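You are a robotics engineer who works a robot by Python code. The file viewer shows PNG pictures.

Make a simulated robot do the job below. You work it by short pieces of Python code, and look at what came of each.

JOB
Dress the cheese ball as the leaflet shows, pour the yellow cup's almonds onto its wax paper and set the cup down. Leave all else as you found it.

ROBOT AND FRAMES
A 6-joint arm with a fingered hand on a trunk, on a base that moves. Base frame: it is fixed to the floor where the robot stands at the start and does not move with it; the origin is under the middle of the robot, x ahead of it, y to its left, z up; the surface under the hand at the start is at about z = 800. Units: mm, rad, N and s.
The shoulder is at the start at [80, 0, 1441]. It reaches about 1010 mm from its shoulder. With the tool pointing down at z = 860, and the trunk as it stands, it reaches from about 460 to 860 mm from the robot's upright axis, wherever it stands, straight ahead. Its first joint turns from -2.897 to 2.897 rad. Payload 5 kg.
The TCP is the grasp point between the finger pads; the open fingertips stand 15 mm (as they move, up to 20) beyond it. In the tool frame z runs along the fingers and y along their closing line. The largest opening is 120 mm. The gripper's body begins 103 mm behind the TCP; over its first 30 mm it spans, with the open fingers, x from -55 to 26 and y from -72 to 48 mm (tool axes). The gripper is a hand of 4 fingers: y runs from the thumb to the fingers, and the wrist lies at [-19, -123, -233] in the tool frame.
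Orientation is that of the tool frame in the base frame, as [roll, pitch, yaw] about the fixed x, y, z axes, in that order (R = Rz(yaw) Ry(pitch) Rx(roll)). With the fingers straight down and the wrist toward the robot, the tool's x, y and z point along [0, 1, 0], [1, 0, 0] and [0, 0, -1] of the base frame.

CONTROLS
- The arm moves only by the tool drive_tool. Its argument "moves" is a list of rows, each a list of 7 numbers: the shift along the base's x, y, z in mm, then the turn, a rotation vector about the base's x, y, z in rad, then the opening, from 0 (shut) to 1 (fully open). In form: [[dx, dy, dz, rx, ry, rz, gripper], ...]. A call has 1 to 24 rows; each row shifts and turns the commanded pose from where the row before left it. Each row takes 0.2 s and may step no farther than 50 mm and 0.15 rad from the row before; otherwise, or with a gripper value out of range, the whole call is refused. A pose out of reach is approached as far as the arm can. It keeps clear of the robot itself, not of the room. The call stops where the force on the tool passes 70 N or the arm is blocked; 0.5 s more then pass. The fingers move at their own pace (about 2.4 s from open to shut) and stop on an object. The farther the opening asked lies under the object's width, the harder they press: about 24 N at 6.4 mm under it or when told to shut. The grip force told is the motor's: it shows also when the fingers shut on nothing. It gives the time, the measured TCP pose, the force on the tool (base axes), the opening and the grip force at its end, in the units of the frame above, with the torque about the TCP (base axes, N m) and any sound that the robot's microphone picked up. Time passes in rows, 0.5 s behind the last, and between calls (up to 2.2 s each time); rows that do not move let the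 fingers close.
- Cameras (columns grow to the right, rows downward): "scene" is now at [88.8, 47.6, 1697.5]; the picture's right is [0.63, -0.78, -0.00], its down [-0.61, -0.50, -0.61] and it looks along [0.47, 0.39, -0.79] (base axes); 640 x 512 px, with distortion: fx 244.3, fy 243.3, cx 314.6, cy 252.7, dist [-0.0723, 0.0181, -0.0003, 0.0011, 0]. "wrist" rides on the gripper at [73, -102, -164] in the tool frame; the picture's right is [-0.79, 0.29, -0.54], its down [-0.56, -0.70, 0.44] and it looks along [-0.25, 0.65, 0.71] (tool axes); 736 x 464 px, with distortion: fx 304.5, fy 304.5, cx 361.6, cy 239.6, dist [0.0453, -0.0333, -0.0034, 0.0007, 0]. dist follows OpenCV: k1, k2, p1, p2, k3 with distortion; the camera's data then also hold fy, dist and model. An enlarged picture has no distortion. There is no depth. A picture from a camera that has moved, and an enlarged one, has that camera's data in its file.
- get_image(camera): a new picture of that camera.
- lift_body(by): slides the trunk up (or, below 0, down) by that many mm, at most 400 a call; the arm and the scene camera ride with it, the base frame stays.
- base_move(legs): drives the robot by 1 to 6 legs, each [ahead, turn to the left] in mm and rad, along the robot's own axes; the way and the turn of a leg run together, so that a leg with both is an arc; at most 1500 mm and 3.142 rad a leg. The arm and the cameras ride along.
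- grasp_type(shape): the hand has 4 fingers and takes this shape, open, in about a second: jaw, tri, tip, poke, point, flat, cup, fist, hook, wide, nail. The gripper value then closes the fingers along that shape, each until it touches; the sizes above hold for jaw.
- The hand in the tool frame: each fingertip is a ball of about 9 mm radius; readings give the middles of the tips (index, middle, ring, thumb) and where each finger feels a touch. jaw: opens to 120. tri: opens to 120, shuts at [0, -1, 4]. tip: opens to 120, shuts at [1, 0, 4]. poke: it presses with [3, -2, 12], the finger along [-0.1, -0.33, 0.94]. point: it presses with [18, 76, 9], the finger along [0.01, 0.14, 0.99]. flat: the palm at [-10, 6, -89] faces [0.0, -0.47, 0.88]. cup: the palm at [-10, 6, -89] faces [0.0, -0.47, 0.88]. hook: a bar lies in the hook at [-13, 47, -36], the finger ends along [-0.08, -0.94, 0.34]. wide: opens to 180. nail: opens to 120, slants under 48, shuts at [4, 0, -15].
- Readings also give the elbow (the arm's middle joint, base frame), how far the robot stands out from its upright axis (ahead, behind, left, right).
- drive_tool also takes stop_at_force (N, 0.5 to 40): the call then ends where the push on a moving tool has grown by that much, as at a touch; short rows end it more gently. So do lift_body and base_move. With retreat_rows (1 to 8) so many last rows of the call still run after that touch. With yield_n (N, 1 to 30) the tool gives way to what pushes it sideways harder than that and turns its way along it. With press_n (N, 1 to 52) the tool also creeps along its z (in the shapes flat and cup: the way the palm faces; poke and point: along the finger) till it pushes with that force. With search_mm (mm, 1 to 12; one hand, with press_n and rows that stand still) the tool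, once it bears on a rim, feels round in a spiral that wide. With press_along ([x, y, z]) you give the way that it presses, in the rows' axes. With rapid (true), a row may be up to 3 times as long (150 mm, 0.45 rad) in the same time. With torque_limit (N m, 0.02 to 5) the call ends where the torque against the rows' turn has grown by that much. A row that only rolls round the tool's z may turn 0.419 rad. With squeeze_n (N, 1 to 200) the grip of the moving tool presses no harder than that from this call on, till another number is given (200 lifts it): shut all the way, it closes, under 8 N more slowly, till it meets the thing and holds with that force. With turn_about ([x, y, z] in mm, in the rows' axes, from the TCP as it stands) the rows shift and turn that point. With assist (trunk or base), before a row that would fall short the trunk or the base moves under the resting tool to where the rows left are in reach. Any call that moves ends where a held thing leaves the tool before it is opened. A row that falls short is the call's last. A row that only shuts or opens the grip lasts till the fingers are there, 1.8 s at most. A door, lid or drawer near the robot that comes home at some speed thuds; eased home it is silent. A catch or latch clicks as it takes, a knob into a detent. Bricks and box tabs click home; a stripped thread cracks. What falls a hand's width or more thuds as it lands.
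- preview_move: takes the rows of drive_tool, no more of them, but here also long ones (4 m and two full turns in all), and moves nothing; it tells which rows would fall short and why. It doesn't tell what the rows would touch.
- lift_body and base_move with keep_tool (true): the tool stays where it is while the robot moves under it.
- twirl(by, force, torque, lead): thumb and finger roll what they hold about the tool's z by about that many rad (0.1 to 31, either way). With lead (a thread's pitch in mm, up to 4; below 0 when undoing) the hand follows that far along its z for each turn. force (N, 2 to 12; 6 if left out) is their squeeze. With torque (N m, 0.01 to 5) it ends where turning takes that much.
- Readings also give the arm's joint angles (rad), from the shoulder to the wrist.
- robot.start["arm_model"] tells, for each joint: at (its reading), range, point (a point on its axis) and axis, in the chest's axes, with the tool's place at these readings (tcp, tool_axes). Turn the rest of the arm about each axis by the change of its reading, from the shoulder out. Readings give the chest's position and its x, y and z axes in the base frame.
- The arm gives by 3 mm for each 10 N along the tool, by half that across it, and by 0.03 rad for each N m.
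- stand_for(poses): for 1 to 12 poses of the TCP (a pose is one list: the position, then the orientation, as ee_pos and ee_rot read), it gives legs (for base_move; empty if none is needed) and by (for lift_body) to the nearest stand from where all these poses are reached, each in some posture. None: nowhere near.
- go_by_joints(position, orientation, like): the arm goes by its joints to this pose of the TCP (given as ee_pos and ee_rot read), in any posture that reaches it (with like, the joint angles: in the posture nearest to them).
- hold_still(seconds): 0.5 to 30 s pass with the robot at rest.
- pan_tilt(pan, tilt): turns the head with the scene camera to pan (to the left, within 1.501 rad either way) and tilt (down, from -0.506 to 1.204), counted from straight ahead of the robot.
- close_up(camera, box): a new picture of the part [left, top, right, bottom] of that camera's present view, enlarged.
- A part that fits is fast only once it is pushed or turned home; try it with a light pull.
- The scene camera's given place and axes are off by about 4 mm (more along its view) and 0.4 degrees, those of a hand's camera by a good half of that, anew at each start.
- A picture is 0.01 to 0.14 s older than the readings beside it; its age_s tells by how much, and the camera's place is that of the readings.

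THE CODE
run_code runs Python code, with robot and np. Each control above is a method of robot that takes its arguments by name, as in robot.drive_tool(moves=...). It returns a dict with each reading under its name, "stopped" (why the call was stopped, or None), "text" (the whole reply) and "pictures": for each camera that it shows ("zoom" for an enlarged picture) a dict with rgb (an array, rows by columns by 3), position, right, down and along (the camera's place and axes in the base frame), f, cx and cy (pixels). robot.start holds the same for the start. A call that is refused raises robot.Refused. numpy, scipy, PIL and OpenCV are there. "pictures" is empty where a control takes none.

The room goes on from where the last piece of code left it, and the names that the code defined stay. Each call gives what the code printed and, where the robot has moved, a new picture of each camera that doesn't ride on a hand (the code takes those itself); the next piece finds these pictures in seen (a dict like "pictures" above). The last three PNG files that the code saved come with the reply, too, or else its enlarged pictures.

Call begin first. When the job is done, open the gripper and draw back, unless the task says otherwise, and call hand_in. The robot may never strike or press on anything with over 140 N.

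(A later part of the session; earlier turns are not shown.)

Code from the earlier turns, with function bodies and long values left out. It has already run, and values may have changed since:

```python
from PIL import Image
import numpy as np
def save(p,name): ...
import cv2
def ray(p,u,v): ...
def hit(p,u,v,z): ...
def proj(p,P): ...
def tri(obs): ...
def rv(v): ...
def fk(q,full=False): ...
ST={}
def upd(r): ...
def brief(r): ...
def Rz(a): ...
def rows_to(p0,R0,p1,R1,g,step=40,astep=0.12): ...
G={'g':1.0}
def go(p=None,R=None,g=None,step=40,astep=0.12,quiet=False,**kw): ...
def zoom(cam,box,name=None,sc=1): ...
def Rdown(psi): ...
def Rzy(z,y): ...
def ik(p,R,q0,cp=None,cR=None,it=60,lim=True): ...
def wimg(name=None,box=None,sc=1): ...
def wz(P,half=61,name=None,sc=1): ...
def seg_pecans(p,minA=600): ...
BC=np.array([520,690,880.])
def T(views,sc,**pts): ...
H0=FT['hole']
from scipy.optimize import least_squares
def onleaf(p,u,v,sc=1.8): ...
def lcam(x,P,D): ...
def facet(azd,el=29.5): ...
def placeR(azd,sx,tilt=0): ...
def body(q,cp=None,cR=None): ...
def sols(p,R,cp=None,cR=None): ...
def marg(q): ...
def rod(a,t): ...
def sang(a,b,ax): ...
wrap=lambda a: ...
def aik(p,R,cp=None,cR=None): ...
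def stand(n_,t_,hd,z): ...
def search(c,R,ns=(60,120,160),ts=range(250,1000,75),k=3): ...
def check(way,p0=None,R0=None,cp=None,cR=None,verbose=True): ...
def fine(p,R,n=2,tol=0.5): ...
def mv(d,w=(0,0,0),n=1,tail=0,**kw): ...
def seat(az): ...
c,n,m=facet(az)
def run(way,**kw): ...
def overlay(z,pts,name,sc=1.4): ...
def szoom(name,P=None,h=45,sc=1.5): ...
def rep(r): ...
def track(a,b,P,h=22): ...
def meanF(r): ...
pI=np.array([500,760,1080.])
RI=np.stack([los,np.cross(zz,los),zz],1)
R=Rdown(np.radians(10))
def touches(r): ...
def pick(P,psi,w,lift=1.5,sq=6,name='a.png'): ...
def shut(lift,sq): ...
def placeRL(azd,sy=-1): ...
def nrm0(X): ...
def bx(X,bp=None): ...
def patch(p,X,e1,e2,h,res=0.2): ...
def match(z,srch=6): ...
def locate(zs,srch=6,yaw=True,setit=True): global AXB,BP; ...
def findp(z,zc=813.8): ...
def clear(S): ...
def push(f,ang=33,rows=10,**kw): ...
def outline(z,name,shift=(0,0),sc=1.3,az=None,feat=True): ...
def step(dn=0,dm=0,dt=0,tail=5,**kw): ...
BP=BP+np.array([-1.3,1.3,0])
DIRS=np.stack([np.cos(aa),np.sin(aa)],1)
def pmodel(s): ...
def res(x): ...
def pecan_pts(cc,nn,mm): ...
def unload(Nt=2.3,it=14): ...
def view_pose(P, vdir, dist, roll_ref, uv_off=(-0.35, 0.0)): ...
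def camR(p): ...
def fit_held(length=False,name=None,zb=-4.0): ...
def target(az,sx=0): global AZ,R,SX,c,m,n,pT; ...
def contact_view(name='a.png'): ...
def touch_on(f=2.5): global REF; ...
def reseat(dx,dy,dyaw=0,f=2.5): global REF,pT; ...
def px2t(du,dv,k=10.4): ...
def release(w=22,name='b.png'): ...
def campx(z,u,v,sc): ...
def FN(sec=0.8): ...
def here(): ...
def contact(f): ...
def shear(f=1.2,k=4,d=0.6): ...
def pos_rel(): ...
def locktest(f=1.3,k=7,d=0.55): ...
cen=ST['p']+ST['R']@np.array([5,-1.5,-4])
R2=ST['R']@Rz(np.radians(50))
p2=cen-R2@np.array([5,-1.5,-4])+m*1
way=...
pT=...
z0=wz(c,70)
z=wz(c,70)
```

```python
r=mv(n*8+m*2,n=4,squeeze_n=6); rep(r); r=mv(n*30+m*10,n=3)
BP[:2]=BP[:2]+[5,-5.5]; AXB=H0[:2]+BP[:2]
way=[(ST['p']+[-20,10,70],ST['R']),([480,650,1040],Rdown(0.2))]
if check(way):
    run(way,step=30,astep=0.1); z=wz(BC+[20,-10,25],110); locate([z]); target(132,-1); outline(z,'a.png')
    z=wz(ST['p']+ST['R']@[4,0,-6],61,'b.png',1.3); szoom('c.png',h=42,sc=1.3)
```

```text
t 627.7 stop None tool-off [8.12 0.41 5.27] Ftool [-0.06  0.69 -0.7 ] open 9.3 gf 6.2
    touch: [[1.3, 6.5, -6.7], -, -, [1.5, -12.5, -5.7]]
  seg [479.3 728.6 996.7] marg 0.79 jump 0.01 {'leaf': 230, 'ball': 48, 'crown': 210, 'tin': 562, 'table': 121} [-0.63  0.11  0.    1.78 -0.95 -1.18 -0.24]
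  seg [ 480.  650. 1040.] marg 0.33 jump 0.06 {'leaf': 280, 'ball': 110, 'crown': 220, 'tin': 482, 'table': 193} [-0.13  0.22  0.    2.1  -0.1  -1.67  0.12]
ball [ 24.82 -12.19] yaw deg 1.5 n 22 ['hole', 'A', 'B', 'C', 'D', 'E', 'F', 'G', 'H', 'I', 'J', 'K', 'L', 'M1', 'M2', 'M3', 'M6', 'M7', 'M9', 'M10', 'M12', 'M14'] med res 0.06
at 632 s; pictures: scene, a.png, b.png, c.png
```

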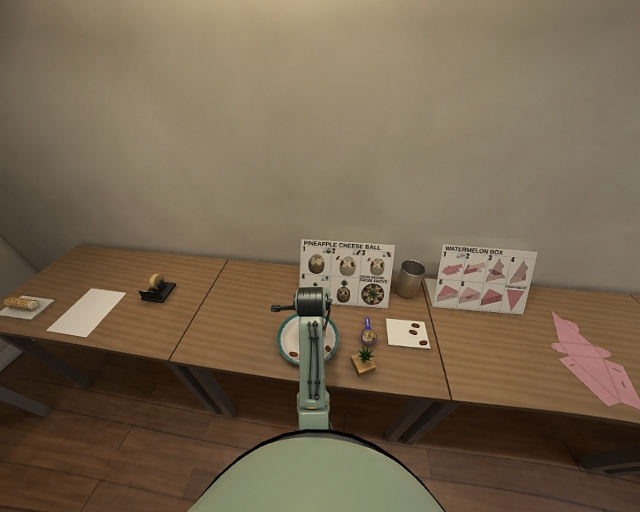

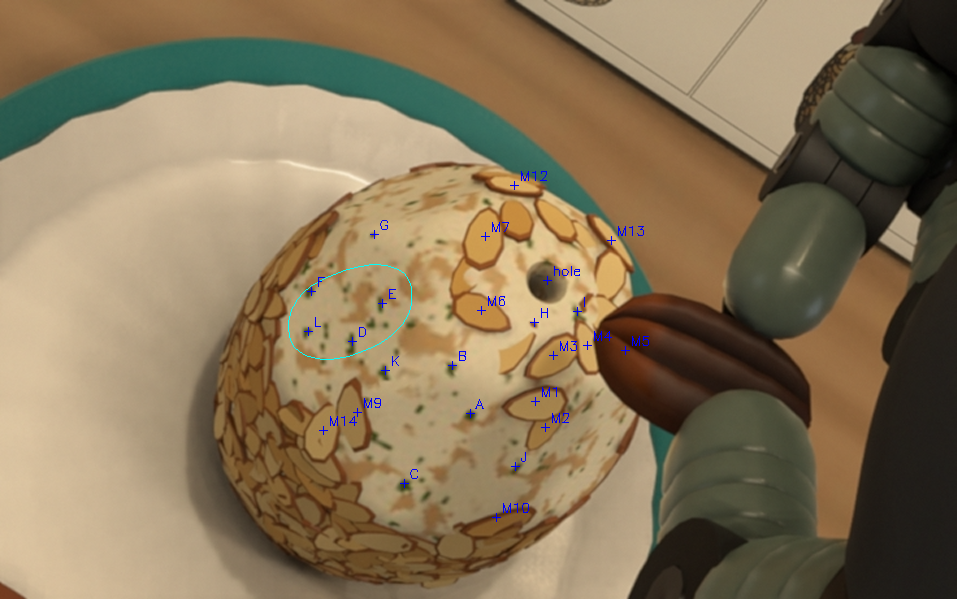

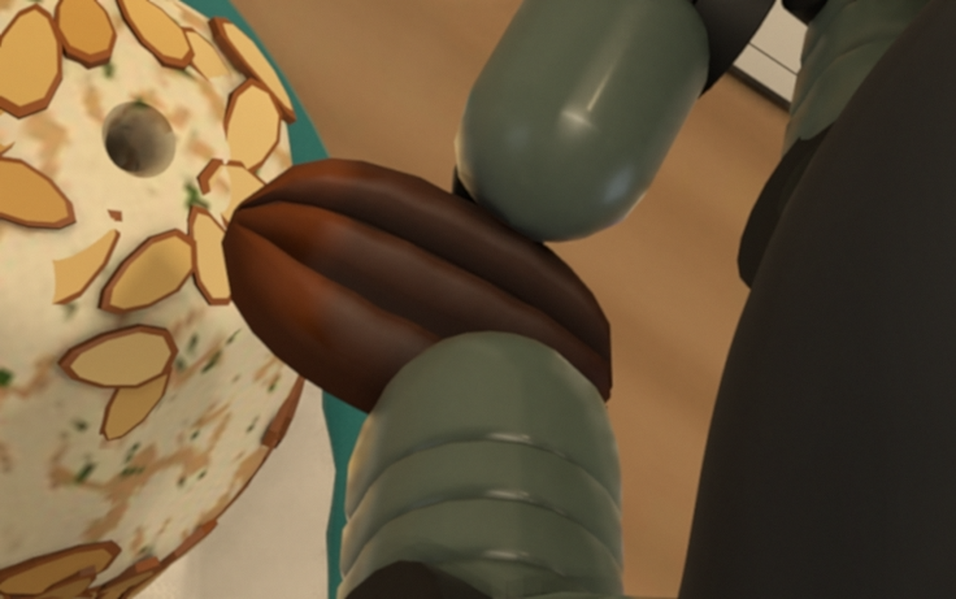

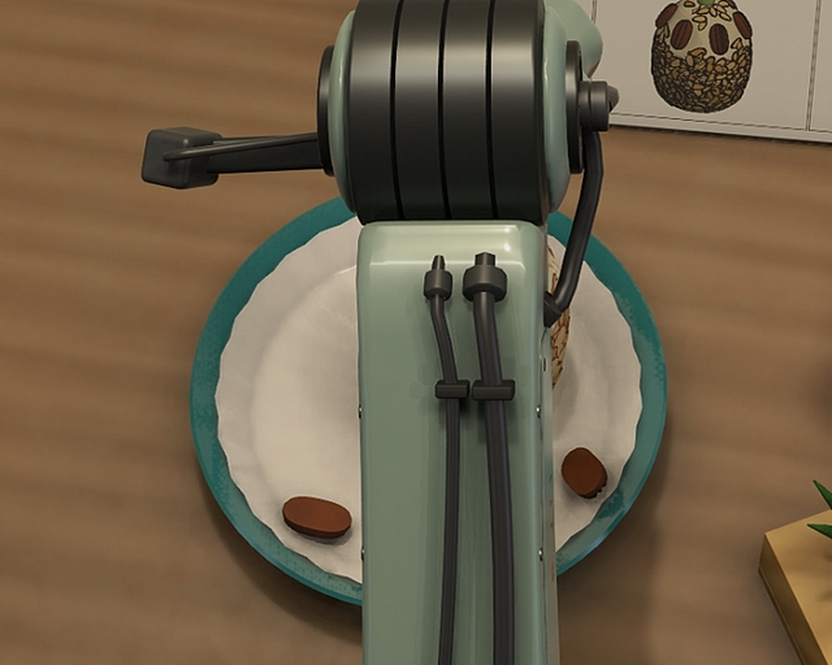

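```python
def putdown(P,psi,hp,w=24):
    R=Rdown(psi); pd=np.array([P[0],P[1],0])-R@np.array([hp[0],hp[1],0]); pd[2]=815
    way=[(pd+[0,0,130],R),(pd,R)]
    if not check(way): return
    run(way,step=25,astep=0.1)
    for k in range(5):
        upd(robot.drive_tool(moves=[[0,0,0,0,0,0,0]]*8,press_n=2)); r=upd(robot.hold_still(seconds=0.6))
        if meanF(r)[2]>1: break
    print('down',ST['p'],meanF(r))
    upd(robot.drive_tool(moves=[[0,0,0,0,0,0,0]]*5,squeeze_n=1.5))
    G['g']=w/120; mv([0,0,0],tail=2); mv([0,0,15],n=3); mv([0,0,70],n=3)
run([([570,480,1030],Rdown(0.1))])
putdown([655,335],np.radians(5),[7,-2])
z=wz([660,320,814],130,'a.png'); findp(z)
# plate centre from the rim in the scene picture
zs=szoom('b.png',h=42,sc=1.0)
im=zs['rgb'].astype(float); msk=((im[...,1]>im[...,0]*1.25)&(im[...,2]>im[...,0]*1.15)).astype('uint8'); msk=cv2.morphologyEx(msk,cv2.MORPH_OPEN,np.ones((3,3),'uint8'))
pts=cv2.convexHull(np.argwhere(msk)[:,::-1].astype('int32'))[:,0]
P=np.array([hit(zs,u,v,822) for u,v in pts]); print(cv2.fitEllipse(P[:,:2].astype('float32')))
ms=match(zs,srch=8); print(len(ms),[ (m_[0],(hit(zs,*m_[2],m_[1][2])-bx(m_[1])[0]).round(1)) for m_ in ms[:5]])
```

```text
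seg [657.6 328.2 945. ] marg 0.43 jump 0.05 {'leaf': 167, 'ball': 196, 'crown': 108, 'tin': 188, 'table': 162} [ 0.53  0.52  0.    1.32  0.24 -1.24 -0.39]
  seg [657.6 328.2 815. ] marg 0.77 jump 0.04 {'leaf': 106, 'ball': 220, 'crown': 62, 'tin': 167, 'table': 32} [ 0.53  0.53  0.    0.91  0.3  -0.85 -0.51]
down [660.7 327.1 809.3] [-0.14 -0.33  3.19]
(array([657.38, 335.84, 813.8 ]), 11.732620239257812) [20.9 35.6]
((527.4476318359375, 686.6256103515625), (254.78440856933594, 255.15965270996094), 76.29359436035156)
22 [('hole', array([ 2.6, -0.4, -0. ])), ('A', array([ 2.1, -0.2,  0. ])), ('B', array([3.1, 0. , 0. ])), ('C', array([ 2.7, -0.1,  0. ])), ('D', array([3.1, 0.4, 0. ]))]
at 647 s; pictures: scene, a.png, b.png
```

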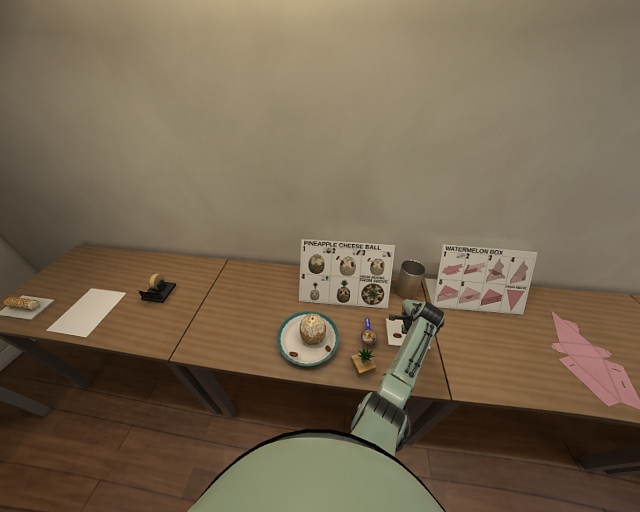

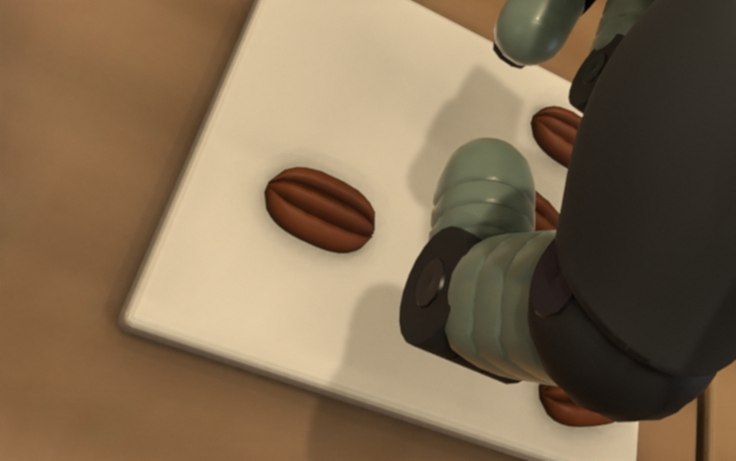

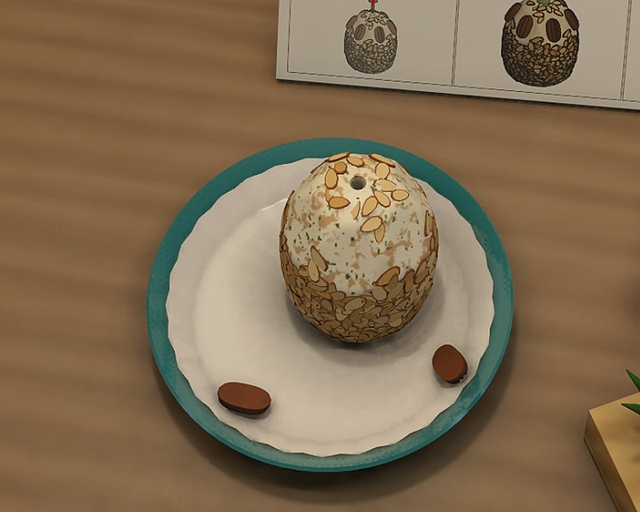

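```python
FX=hit(zs,244,397,815); FY=hit(zs,450,363,820); print(FX,FY)
run([([560,480,1020],Rdown(0.1))])
r=upd(robot.grasp_type(shape='tip')); G['g']=30/120; r=mv([0,0,0],tail=2); print(r['fingertips'],r['opening'])
VY=[];VX=[]
for p_,psi in [([470,530,960],0.7),([470,580,980],-0.5)]:
    if check([(p_,Rdown(psi))]): go(p_,Rdown(psi),quiet=True); VY.append(wz(FY,61))
for p_,psi in [([430,640,990],0.5),([450,730,980],-0.5)]:
    if check([(p_,Rdown(psi))]): go(p_,Rdown(psi),quiet=True); VX.append(wz(FX,61))
Image.fromarray(np.vstack([np.hstack([v['rgb'] for v in VY]),np.hstack([v['rgb'] for v in VX])])).save('b.png')
if check([([480,760,1060],Rdown(0)),(pI,RI)]):
    run([([480,760,1060],Rdown(0)),(pI,RI)]); zt=szoom('a.png',ST['p']+ST['R']@[0,0,-35],h=26,sc=1.5); print(proj(zt,[ST['p']+ST['R']@np.array(v) for v in ([0,0,0],[0,0,-50],[0,50,0])])*1.5)
```

```text
[438.45 713.92 815.  ] [504.14 591.62 820.  ]
[[0.4, 24.1, 6.2], [-12.1, -5.0, -55.5], [-33.4, -9.0, -64.7], [-0.6, -24.6, 4.2]] 29.6
  seg [470. 530. 960.] marg 0.42 jump 0.04 {'leaf': 252, 'ball': 104, 'crown': 76, 'tin': 332, 'table': 177} [ 0.31  0.12  0.    1.97  0.43 -1.58 -0.65]
  seg [470. 580. 980.] marg 0.31 jump 0.1 {'leaf': 290, 'ball': 107, 'crown': 79, 'tin': 416, 'table': 179} [-0.17  0.13  0.    2.01 -0.5  -1.69  0.74]
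  seg [430. 640. 990.] marg 0.32 jump 0.06 {'leaf': 299, 'ball': 100, 'crown': 113, 'tin': 437, 'table': 195} [-0.05  0.05  0.    2.14  0.13 -1.56 -0.17]
  seg [450. 730. 980.] marg 0.22 jump 0.08 {'leaf': 288, 'ball': 92, 'crown': 185, 'tin': 505, 'table': 196} [-0.49  0.27  0.    1.81 -0.62 -1.79  1.  ]
  seg [ 480.  760. 1060.] marg 0.22 jump 0.04 {'leaf': 285, 'ball': 92, 'crown': 220, 'tin': 537, 'table': 197} [-0.41  0.36  0.    1.94 -0.38 -1.75  0.47]
  seg [ 500.  760. 1080.] marg 0.26 jump 0.12 {'leaf': 286, 'ball': 141, 'crown': 306, 'tin': 554, 'table': 127} [-0.73  0.45  0.    0.94 -1.99 -1.59  0.83]
[[628.4  357.34]
 [416.21 390.78]
 [600.37 147.55]]
at 666 s; pictures: scene, b.png, a.png
```

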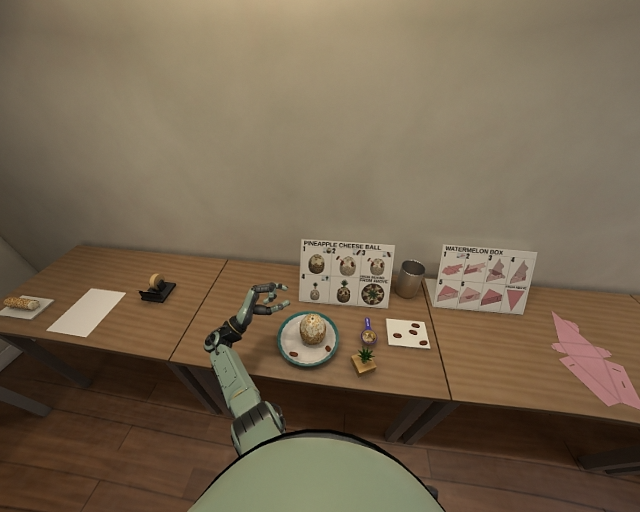

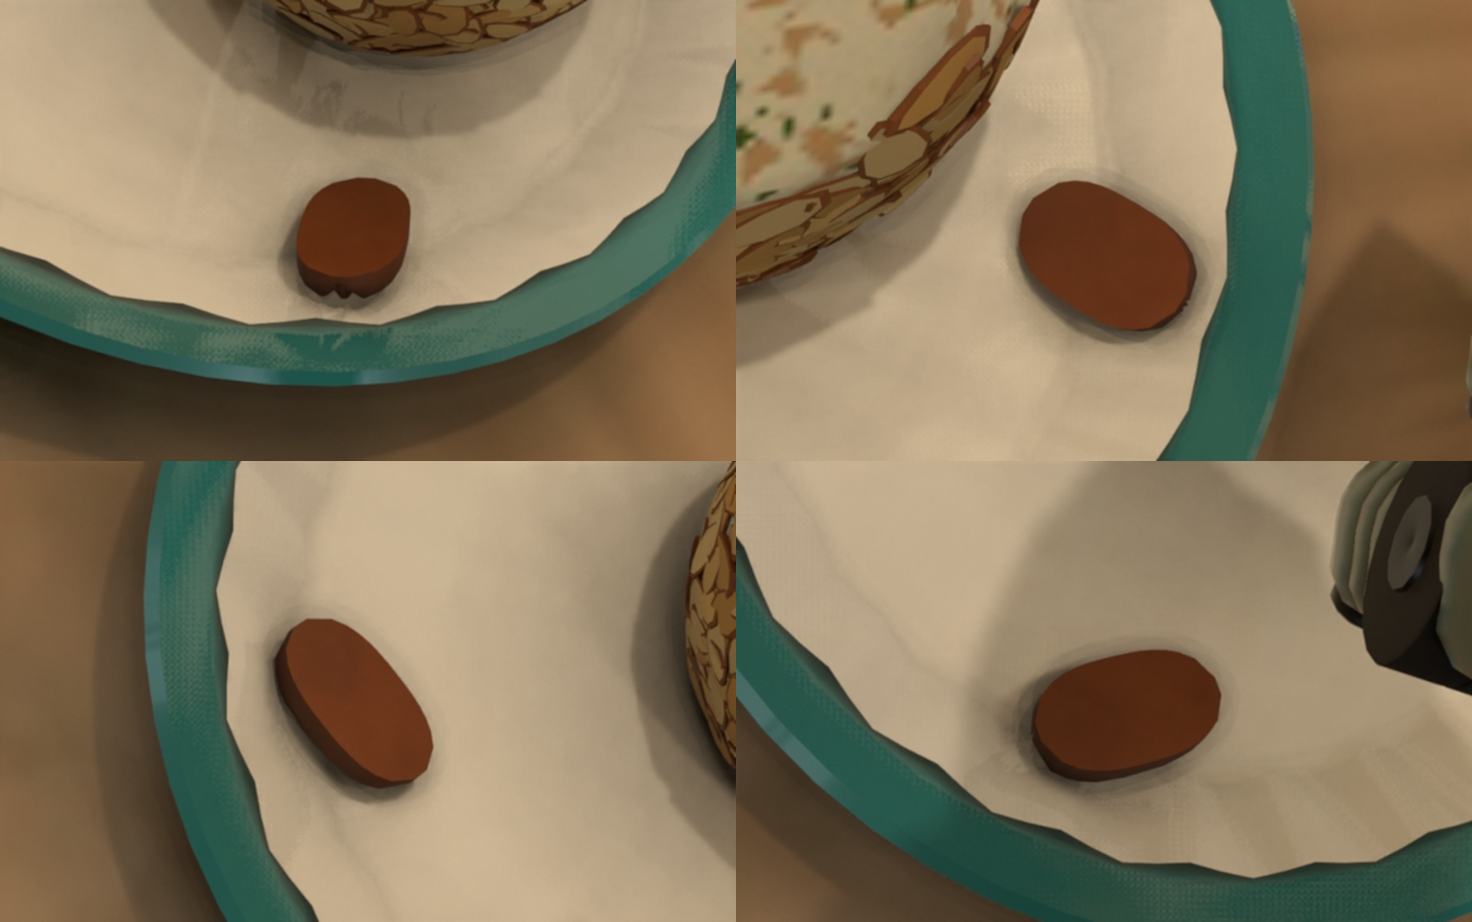

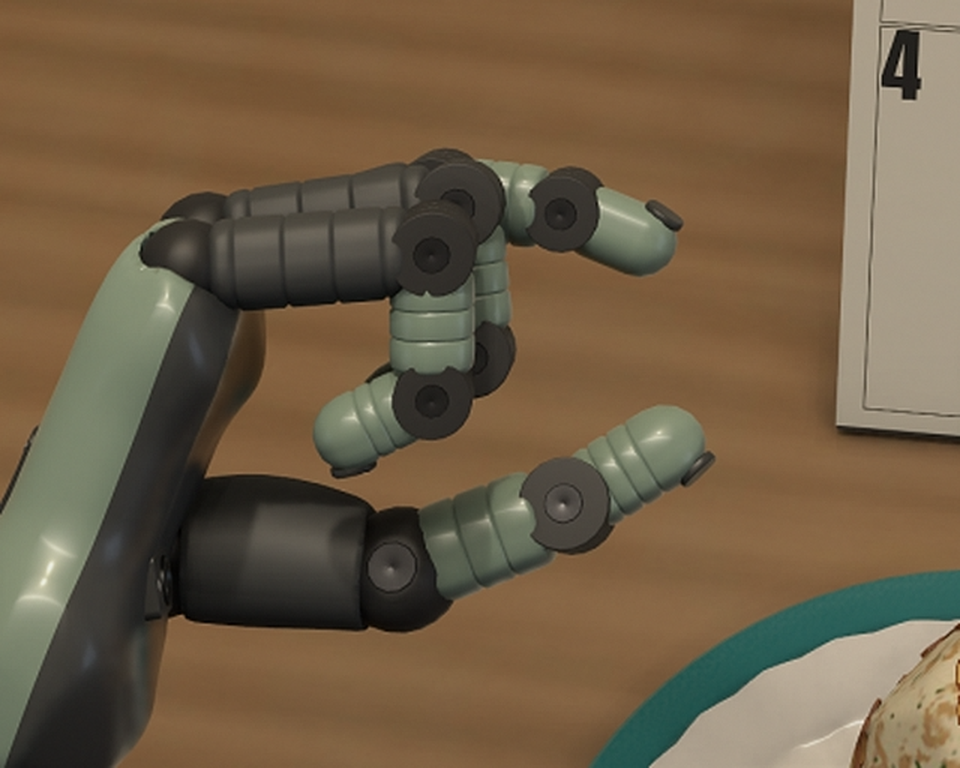

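```python
PM=pmodel([17.18,9.9,9.2,0.8,0.8,2.5])
def fit6(views,P,yaw0,flip=True,name=None):
    sups=[]
    for v in views:
        uv=proj(v,P)[0]; im=v['rgb'].astype(float); msk=((im[...,1]/(im[...,0]+1)<0.6)&(im[...,0]>10)).astype('uint8'); msk=cv2.morphologyEx(msk,cv2.MORPH_OPEN,np.ones((7,7),'uint8'))
        cs,_=cv2.findContours(msk,cv2.RETR_EXTERNAL,cv2.CHAIN_APPROX_NONE); cs=[c_ for c_ in cs if cv2.contourArea(c_)>1500]
        C=min(cs,key=lambda c_:np.linalg.norm(c_[:,0].mean(0)-uv))[:,0].astype(float); sups.append((C@DIRS.T).max(0)+0.8)
    R0=Rz(yaw0)@(np.diag([1,-1,-1.]) if flip else np.eye(3))
    def f(x):
        Q=x[:3]+PM@(rv(x[3:6])@R0).T; o=[]
        for i,(v,s_) in enumerate(zip(views,sups)): o.append((proj(v,Q)@DIRS.T).max(0)-s_-DIRS@x[6+2*i:8+2*i])
        return np.r_[np.concatenate(o),0.3*x[6:]]
    s=least_squares(f,np.r_[P,0.01,0.01,0.01,np.zeros(2*len(views))],x_scale=np.r_[1,1,1,.05,.05,.05,np.ones(2*len(views))]); Rr=rv(s.x[3:6])@R0
    print('base centre',s.x[:3],'long',Rr[:,0],'dome dir',Rr[:,2],'rms',np.sqrt(np.mean(s.fun**2)).round(2),s.x[6:]); return s.x[:3],Rr
PX,RX=fit6(VX,FX,np.radians(85)); PY,RY=fit6(VY,FY,np.radians(70))
print(np.linalg.norm(PX[:2]-[521,686]),np.linalg.norm(PY[:2]-[521,686]))
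```

```text
base centre [435.9  711.04 818.79] long [-0.18  0.98  0.12] dome dir [-0.42  0.04 -0.91] rms 1.19 [ 2.79  5.84 -3.33 -1.64]
base centre [501.19 592.31 819.81] long [ 0.6   0.59 -0.54] dome dir [ 0.03 -0.69 -0.72] rms 0.88 [-2.92  7.41 -3.84 -8.28]
88.7040306121306 95.76520217561018
at 666 s; pictures: none, as the robot has not moved
```

```python
zsY=szoom(None,FY,h=12); zsX=szoom(None,FX,h=12)
for y0 in (40,70,100): PY,RY=fit6(VY+[zsY],FY,np.radians(y0))
PX,RX=fit6(VX+[zsX],FX,np.radians(95))
ims=[]
for vs,P,Rr in ((VY+[zsY],PY,RY),(VX+[zsX],PX,RX)):
    row=[]
    for v in vs:
        o=v['rgb'].copy(); Q=P+PM@Rr.T; cv2.polylines(o,[cv2.convexHull(proj(v,Q).astype('int32'))],True,(0,255,255),1); cv2.polylines(o,[proj(v,Q[:64]).astype('int32')],True,(255,255,0),1)
        u,w_=proj(v,P)[0].astype(int); o=np.pad(o,((200,200),(200,200),(0,0))); row.append(o[w_+50:w_+350,u+50:u+350])
    ims.append(np.hstack(row))
Image.fromarray(np.vstack(ims)).resize((1350,900)).save('a.png')
```

```text
base centre [501.78 592.57 819.89] long [ 0.59  0.6  -0.54] dome dir [ 0.02 -0.68 -0.73] rms 0.95 [ -0.6    5.07  -5.31 -11.69   1.42  10.33]
base centre [501.78 592.57 819.89] long [ 0.59  0.6  -0.54] dome dir [ 0.02 -0.68 -0.73] rms 0.95 [ -0.6    5.07  -5.31 -11.69   1.42  10.33]
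base centre [501.78 592.57 819.89] long [ 0.59  0.6  -0.54] dome dir [ 0.02 -0.68 -0.73] rms 0.95 [ -0.6    5.07  -5.31 -11.69   1.42  10.33]
base centre [436.1  711.46 819.84] long [-0.18  0.97  0.13] dome dir [-0.42  0.05 -0.91] rms 1.2 [ 4.03  1.56 -3.43 -3.51  2.8   7.98]
at 666 s; pictures: a.png
```

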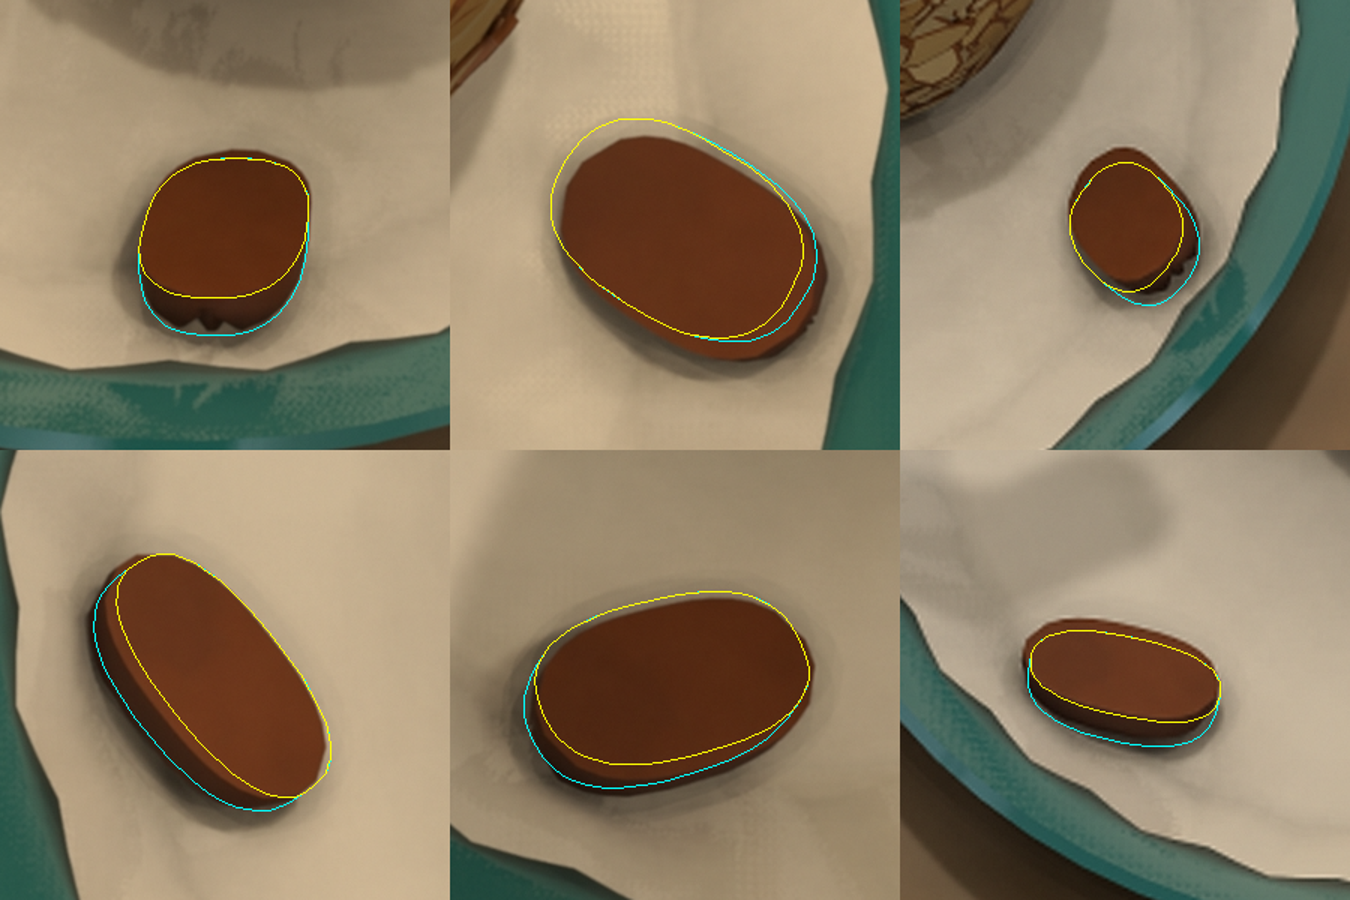

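```python
def Rlean(psi,a):
    R0=Rdown(psi); return Rzy(R0[:,2]*np.cos(a)-R0[:,0]*np.sin(a),R0[:,1])
def Rrel(yv,nb,a):
    y=np.array(yv,float); y/=np.linalg.norm(y); R0=Rzy(-(nb-y*(nb@y)),y); return Rzy(R0[:,2]*np.cos(a)-R0[:,0]*np.sin(a),y)
nX=-RX[:,2]; wX=np.cross(RX[:,0],nX); wX*=np.sign(wX[0]); nY=-RY[:,2]; wY=np.cross(RY[:,0],nY); wY*=np.sign(wY[0]); print(wX,wY)
TIP=np.array([0,0,5.])
wX2=np.r_[wX[:2]/np.linalg.norm(wX[:2])*np.cos(0.33),-np.sin(0.33)]; wY2=np.r_[wY[:2]/np.linalg.norm(wY[:2])*np.cos(0.24),np.sin(0.24)]
for nm,P,R_ in [('X+48',PX,Rrel(wX2,nX,np.radians(48))),('X-48',PX,Rrel(wX2,nX,np.radians(-48))),('Y-55',PY,Rrel(wY2,nY,np.radians(-55))),('rel-65',[705,335,831],Rlean(0.2,np.radians(-65))),('rel-65b',[690,335,831],Rlean(-0.5,np.radians(-65))),('rel+60',[700,340,831],Rlean(1.6,np.radians(60))),('rel+60b',[470,880,819],Rlean(0.7,np.radians(60)))]:
    for dz in (0,-100,-200):
        cp=ST['cp']+[0,0,dz]
        for q in aik(np.array(P)-R_@TIP,R_,cp): print(nm,dz,R_[:,2],q,round(marg(q),2),clear(body(q,cp)))
```

```text
[ 0.89  0.22 -0.4 ] [ 0.8  -0.42  0.42]
X+48 0 [-0.09 -0.68 -0.73] [-0.56  0.36  0.    1.18 -0.68 -1.5   0.25] 0.51 {'leaf': 201, 'ball': 12, 'crown': 230, 'tin': 545, 'table': 27}
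X+48 -100 [-0.09 -0.68 -0.73] [-0.56  0.36  0.    1.47 -0.69 -1.73  0.07] 0.28 {'leaf': 201, 'ball': 12, 'crown': 230, 'tin': 545, 'table': 27}
X+48 -200 [-0.09 -0.68 -0.73] [-0.56  0.43  0.    1.67 -0.73 -1.93 -0.11] 0.08 {'leaf': 201, 'ball': 12, 'crown': 230, 'tin': 545, 'table': 27}
X-48 0 [-0.37  0.77 -0.52] [ 0.17  0.13  0.    1.27  0.92 -1.16  0.04] 0.85 {'leaf': 201, 'ball': -34, 'crown': 8, 'tin': 457, 'table': -7}
X-48 -100 [-0.37  0.77 -0.52] [ 0.17  0.1   0.    1.61  0.84 -1.35  0.29] 0.66 {'leaf': 201, 'ball': -34, 'crown': 2, 'tin': 449, 'table': -7}
X-48 -200 [-0.37  0.77 -0.52] [ 0.17  0.14  0.    1.86  0.82 -1.55  0.5 ] 0.46 {'leaf': 201, 'ball': -34, 'crown': 0, 'tin': 442, 'table': -7}
Y-55 0 [ 0.34  0.17 -0.92] [-0.15 -0.08  0.    1.63 -0.64 -0.8   1.22] 0.94 {'leaf': 223, 'ball': 38, 'crown': 25, 'tin': 414, 'table': 26}
Y-55 -100 [ 0.34  0.17 -0.92] [-0.15 -0.08  0.    1.92 -0.52 -1.05  1.02] 0.65 {'leaf': 223, 'ball': 38, 'crown': 25, 'tin': 414, 'table': 26}
Y-55 -200 [ 0.34  0.17 -0.92] [-0.15 -0.01  0.    2.15 -0.46 -1.32  0.86] 0.42 {'leaf': 223, 'ball': 38, 'crown': 25, 'tin': 414, 'table': 26}
rel-65b -100 [ 0.43  0.8  -0.42] [ 0.74  0.49  0.    0.87  1.29 -0.85 -0.25] 0.83 {'leaf': 143, 'ball': 287, 'crown': 126, 'tin': 174, 'table': 6}
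rel-65b -200 [ 0.43  0.8  -0.42] [ 0.74  0.44  0.    1.25  1.06 -0.98  0.14] 1.03 {'leaf': 143, 'ball': 287, 'crown': 126, 'tin': 174, 'table': 6}
rel+60 -100 [ 0.87  0.03 -0.5 ] [ 0.69  0.53  0.    0.97  1.16 -1.2  -2.72] 0.28 {'leaf': 138, 'ball': 230, 'crown': 82, 'tin': 210, 'table': 27}
rel+60 -200 [ 0.87  0.03 -0.5 ] [ 0.69  0.52  0.    1.28  1.07 -1.33 -2.44] 0.57 {'leaf': 138, 'ball': 230, 'crown': 82, 'tin': 210, 'table': 27}
rel+60b -100 [ 0.56 -0.66 -0.5 ] [-0.84  0.47  0.    1.04 -1.16 -1.24  0.26] 0.77 {'leaf': 252, 'ball': 173, 'crown': 357, 'tin': 700, 'table': 17}
rel+60b -200 [ 0.56 -0.66 -0.5 ] [-0.84  0.46  0.    1.35 -1.08 -1.37 -0.02] 0.64 {'leaf': 252, 'ball': 173, 'crown': 338, 'tin': 700, 'table': 17}
at 666 s; pictures: none, as the robot has not moved
```

```python
run([([480,760,1100],Rlean(0.3,0.6))]); brief(robot.lift_body(by=-90))
Rg=Rrel(wX2,nX,np.radians(52)); pg=PX+np.array([0,0,1.5])-Rg@TIP
way=[(pg-Rg[:,2]*70+[-15,0,50],Rg),(pg-Rg[:,2]*22+nX*5,Rg)]
G['g']=33/120
if check(way):
    run(way,step=25); brief(ST['r'])
    z=wz(PX,70); o=cv2.resize(z['rgb'],None,fx=1.4,fy=1.4,interpolation=cv2.INTER_CUBIC); cv2.polylines(o,[(1.4*proj(z,(PX+PM@RX.T)[:64])).astype('int32')],True,(255,255,0),1); Image.fromarray(o).save('a.png')
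    szoom('b.png',PX,h=25,sc=1.3)
```

```text
t 670.0 stop None pos [480.1, 759.2, 1011.3] rot [-3.138, 0.6, 1.872] F [0.3, 0.4, -0.4] open 29.3 gf 0.1 q [-0.59, 0.468, 0.0, 1.796, -0.784, -1.775, -0.038]
  seg [425.86 765.9  922.71] marg 0.1 jump 0.03 {'leaf': 248, 'ball': 90, 'crown': 296, 'tin': 577, 'table': 124} [-0.66  0.49  0.    1.49 -0.79 -1.91 -0.02]
  seg [439.89 730.82 844.37] marg 0.1 jump 0.01 {'leaf': 202, 'ball': 29, 'crown': 251, 'tin': 558, 'table': 45} [-0.6   0.41  0.    1.4  -0.75 -1.74  0.06]
t 672.6 stop None pos [441.1, 730.4, 845.7] rot [-2.694, 0.709, 2.116] F [-0.4, -0.8, 0.6] open 30.6 gf 0.0 q [-0.59, 0.414, 0.0, 1.396, -0.744, -1.74, 0.054]
    joints allow a turn about the tool's z of: [1.222, -1.92]
at 673 s; pictures: scene, a.png, b.png
```

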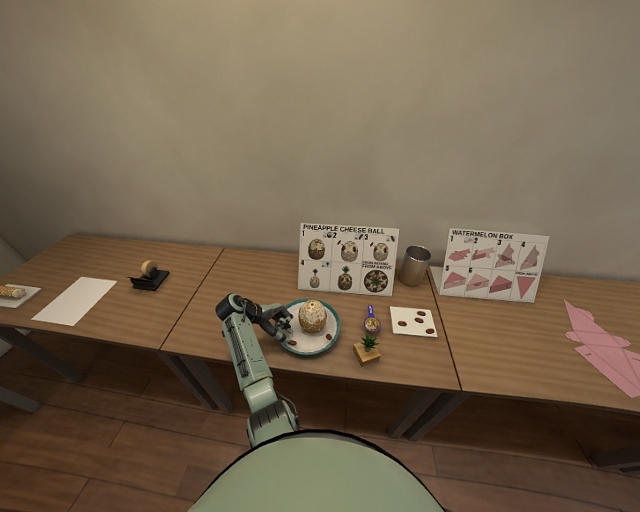

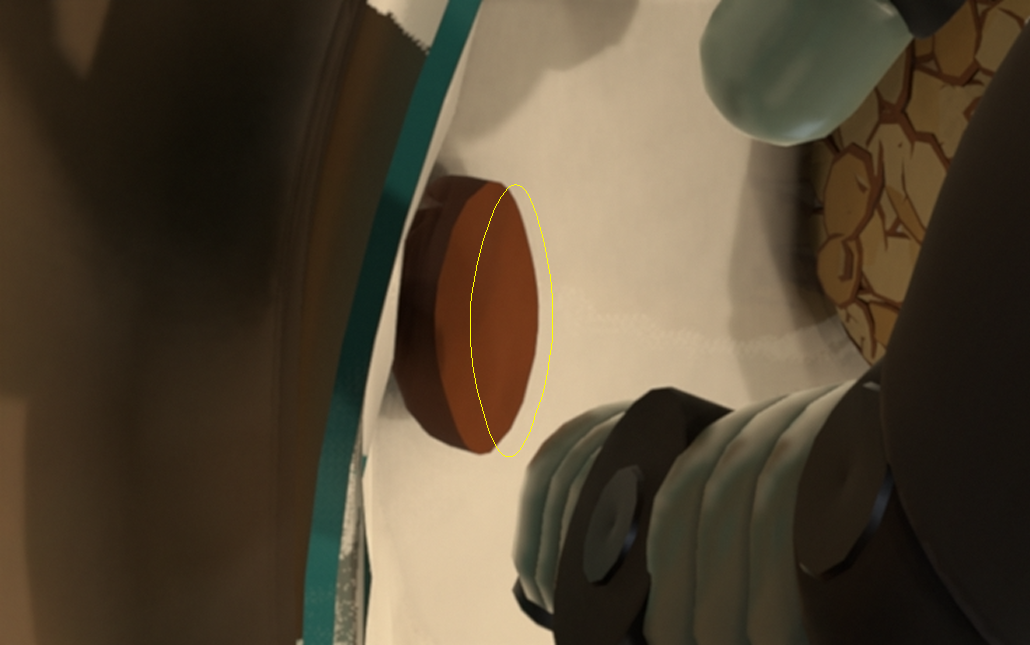

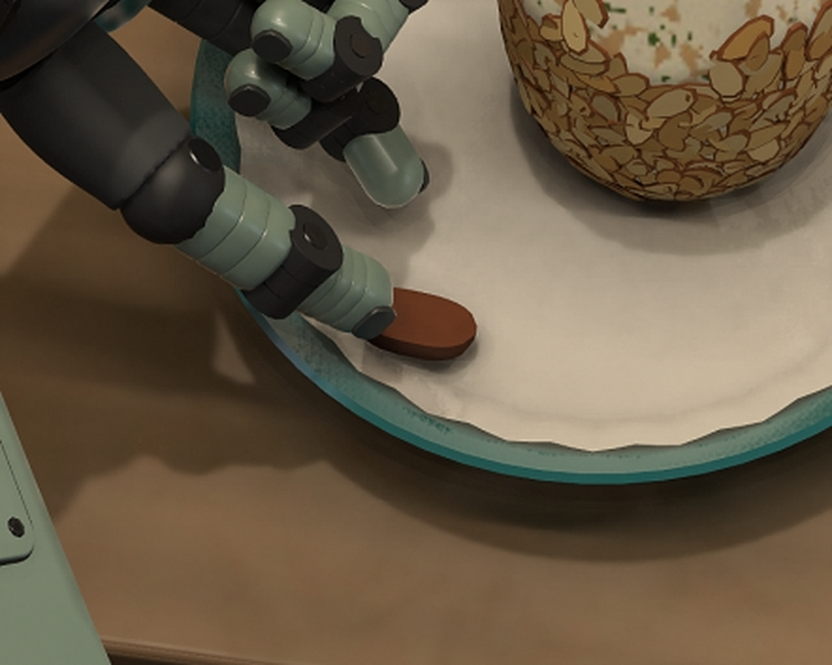

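```python
print(z['position'], pg+Rg@np.array([73,-102,-164]))
pg2=pg-nX*1.0
r=go(pg2+nX*6,Rg,step=4,quiet=True,stop_at_force=2); brief(r)
if not r['stopped']:
    r=mv(-nX*9,n=9,stop_at_force=1.8); brief(r)
print(r['fingertips'], (ST['p']+ST['R']@TIP-PX)@np.stack([RX[:,0],wX,nX],1))
z=wz(PX,70,'a.png',1.3); szoom('b.png',PX,h=20,sc=1.3);
```

```text
[331.7 872.5 944.1] [324.67 858.58 922.5 ]
t 674.3 stop None pos [438.8, 715.3, 828.8] rot [-2.707, 0.709, 2.11] F [0.0, 0.4, 1.0] open 30.9 gf 0.2 q [-0.578, 0.368, 0.0, 1.417, -0.744, -1.703, 0.066]
    touch: [[3.5, 27.3, 15.9], -, -, -]
    joints allow a turn about the tool's z of: [1.222, -1.92]
t 675.3 stop stopped in row 3: the force on the tool changed by as much as was asked; the commanded pose now lies on the row's line, as far along as the tool got pos [438.7, 715.3, 829.0] rot [-2.709, 0.71, 2.108] F [-0.1, -0.3, 2.4] open 30.1 gf 0.1 q [-0.578, 0.368, 0.0, 1.417, -0.744, -1.703, 0.066]
    touch: [[4.2, 27.0, 16.0], -, -, -]
    joints allow a turn about the tool's z of: [1.222, -1.92]
    stopped in row 3: the force on the tool changed by as much as was asked; the commanded pose now lies on the row's line, as far along as the tool got
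[[1.1, 24.9, 4.7], [-11.6, -4.3, -54.8], [-33.4, -9.0, -64.7], [0.4, -26.1, 3.6]] [ 0.57 -0.16  6.14]
at 675 s; pictures: scene, a.png, b.png
```

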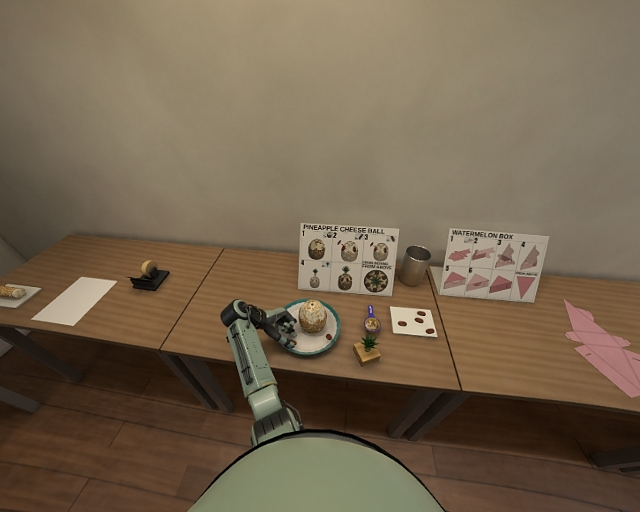

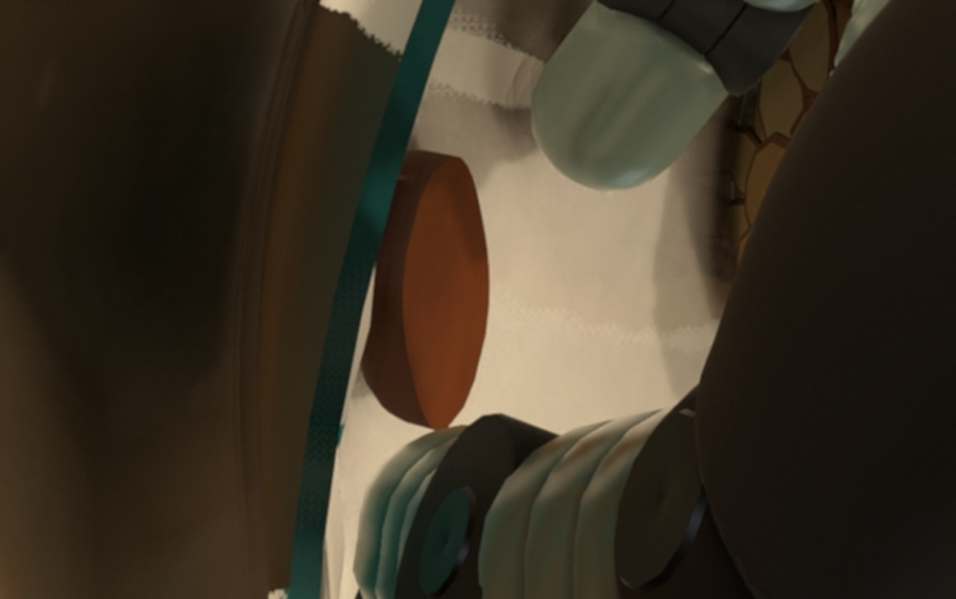

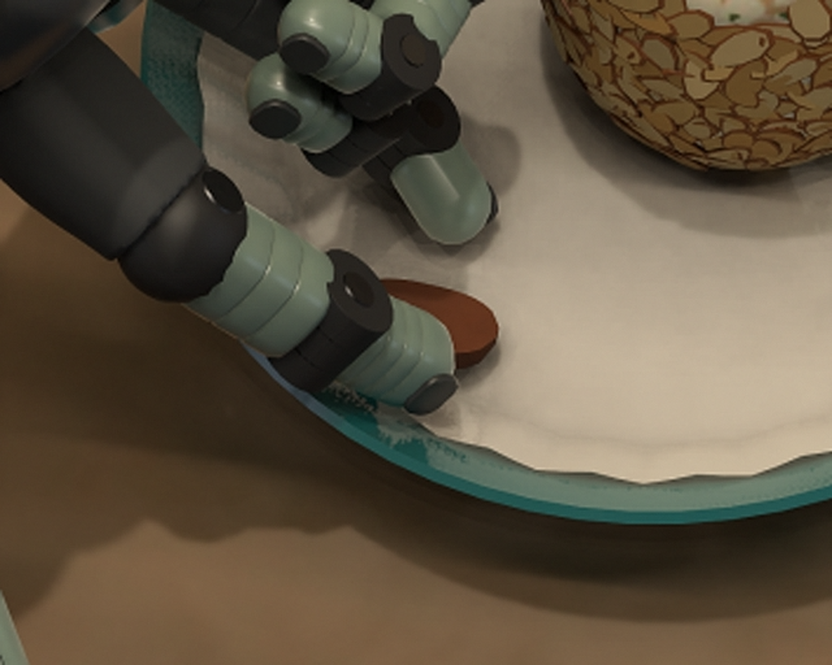

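```python
mv([0,0,12],n=3)
psiX=np.radians(13); Rg=Rlean(psiX,np.radians(48)); yv=Rg[:,1]
cen=np.array([PX[0],PX[1],842.])+yv*1.0
way=[(cen-Rg@TIP,Rg)]
print(check(way),cen-Rg@TIP+Rg@np.array([73,-102,-164]))
run(way,step=10,astep=0.08)
r=mv([0,0,-20],n=10,stop_at_force=1.8); brief(r)
for k in range(3):
    r=mv(yv*10,n=10,press_n=1.5,press_along=[0,0,-1]); print(ST['p']+Rg@TIP,r['ft_force'],touches(r),r['stopped'])
z=wz(ST['p']+Rg@TIP,70,'a.png',1.3); szoom('b.png',ST['p'],h=22,sc=1.3);
```

```text
seg [436.24 715.3  845.35] marg 0.28 jump 0.02 {'leaf': 204, 'ball': 15, 'crown': 234, 'tin': 547, 'table': 43} [-0.68  0.25  0.    1.51 -1.   -1.59  0.28]
True [298.45 858.7  900.83]
t 679.1 stop stopped in row 5: the force on the tool changed by as much as was asked; the commanded pose now lies on the row's line, as far along as the tool got pos [437.0, 716.0, 841.2] rot [3.141, 0.835, 1.801] F [1.3, -0.7, 0.6] open 35.2 gf 0.1 q [-0.679, 0.251, 0.0, 1.499, -0.997, -1.581, 0.293]
    touch: [-, -, -, [5.9, -35.9, 0.2]]
    joints allow a turn about the tool's z of: [1.222, -1.92]
    stopped in row 5: the force on the tool changed by as much as was asked; the commanded pose now lies on the row's line, as far along as the tool got
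[447.04 713.88 832.75] [-0.6, 0.2, -0.1] [] None
[457.34 715.78 828.55] [0.0, -0.2, -1.0] [] None
[466.54 719.68 826.05] [-0.6, -0.1, 3.3] ['touch: [-, -, -, [4.6, -30.4, 14.5]]'] None
at 686 s; pictures: scene, a.png, b.png
```

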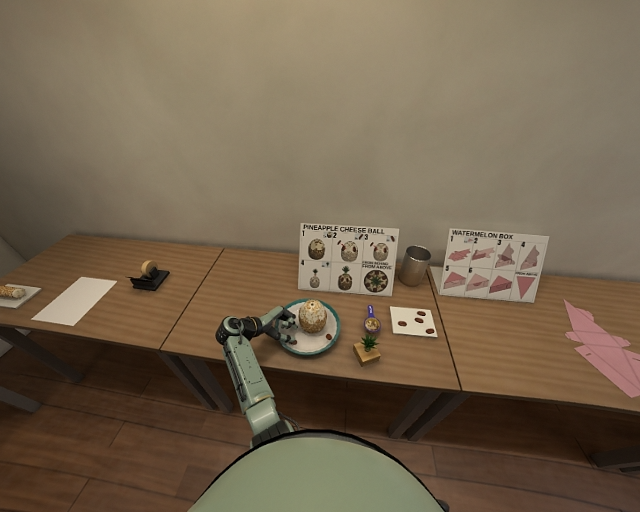

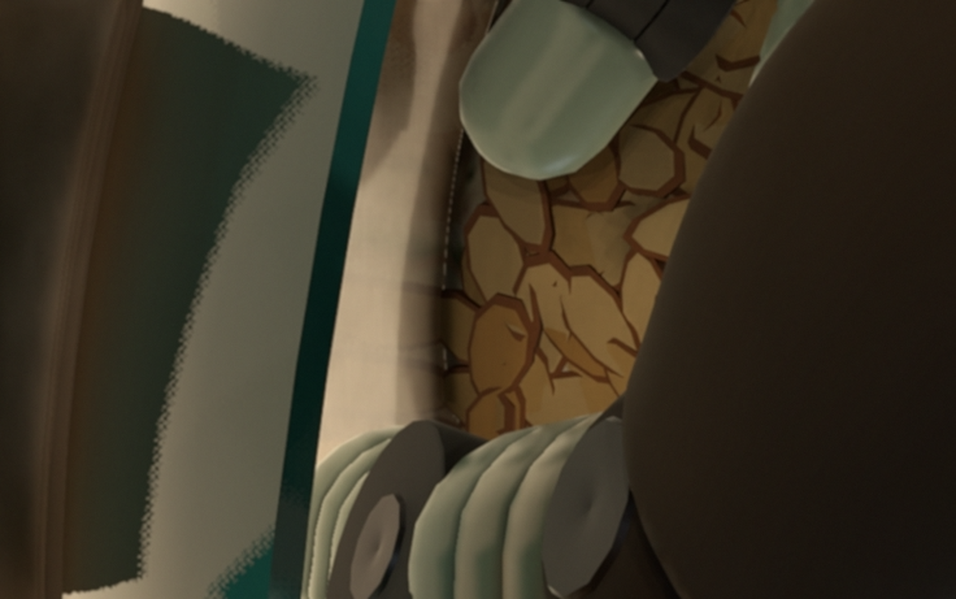

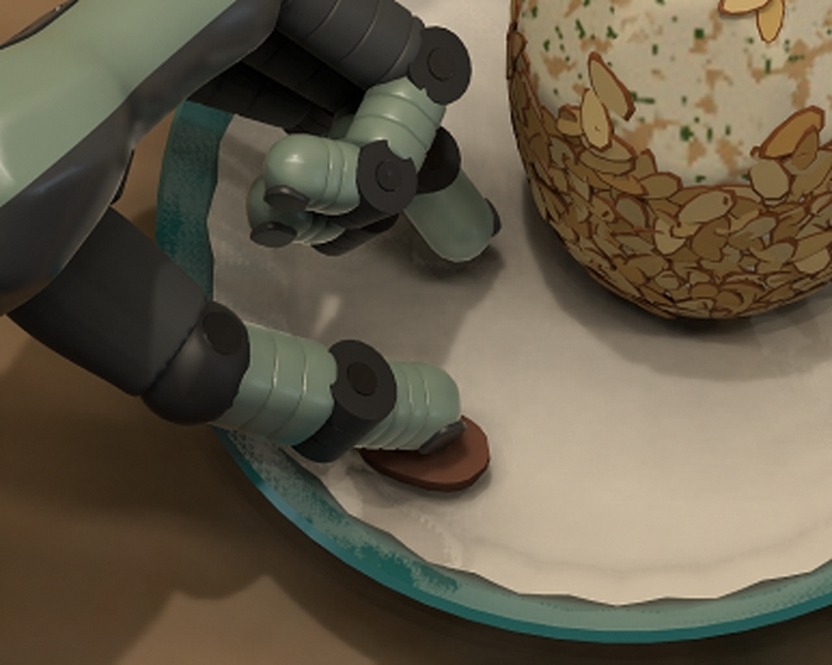

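```python
mv([0,0,25],n=5)
Rg=Rdown(psiX); way=[([430,715,900],Rlean(psiX,0.3)),([425,690,905],Rg)]
if check(way):
    run(way,step=15,astep=0.08,g=29/120); v1=wz(PX,61,'a.png'); v2=szoom('b.png',PX,h=12,sc=1)
    print(ST['r']['fingertips'],ST['r']['opening'])
```

```text
seg [430. 715. 900.] marg 0.38 jump 0.04 {'leaf': 196, 'ball': 23, 'crown': 214, 'tin': 543, 'table': 58} [-0.49  0.17  0.    1.97 -0.52 -1.63  0.23]
  seg [425. 690. 905.] marg 0.38 jump 0.02 {'leaf': 258, 'ball': 31, 'crown': 172, 'tin': 517, 'table': 115} [-0.28  0.08  0.    2.12 -0.17 -1.57  0.23]
[[0.8, 24.1, 4.6], [-10.7, -4.4, -56.3], [-32.9, -6.6, -64.6], [-0.5, -25.1, 3.4]] 29.4
at 691 s; pictures: scene, a.png, b.png
```

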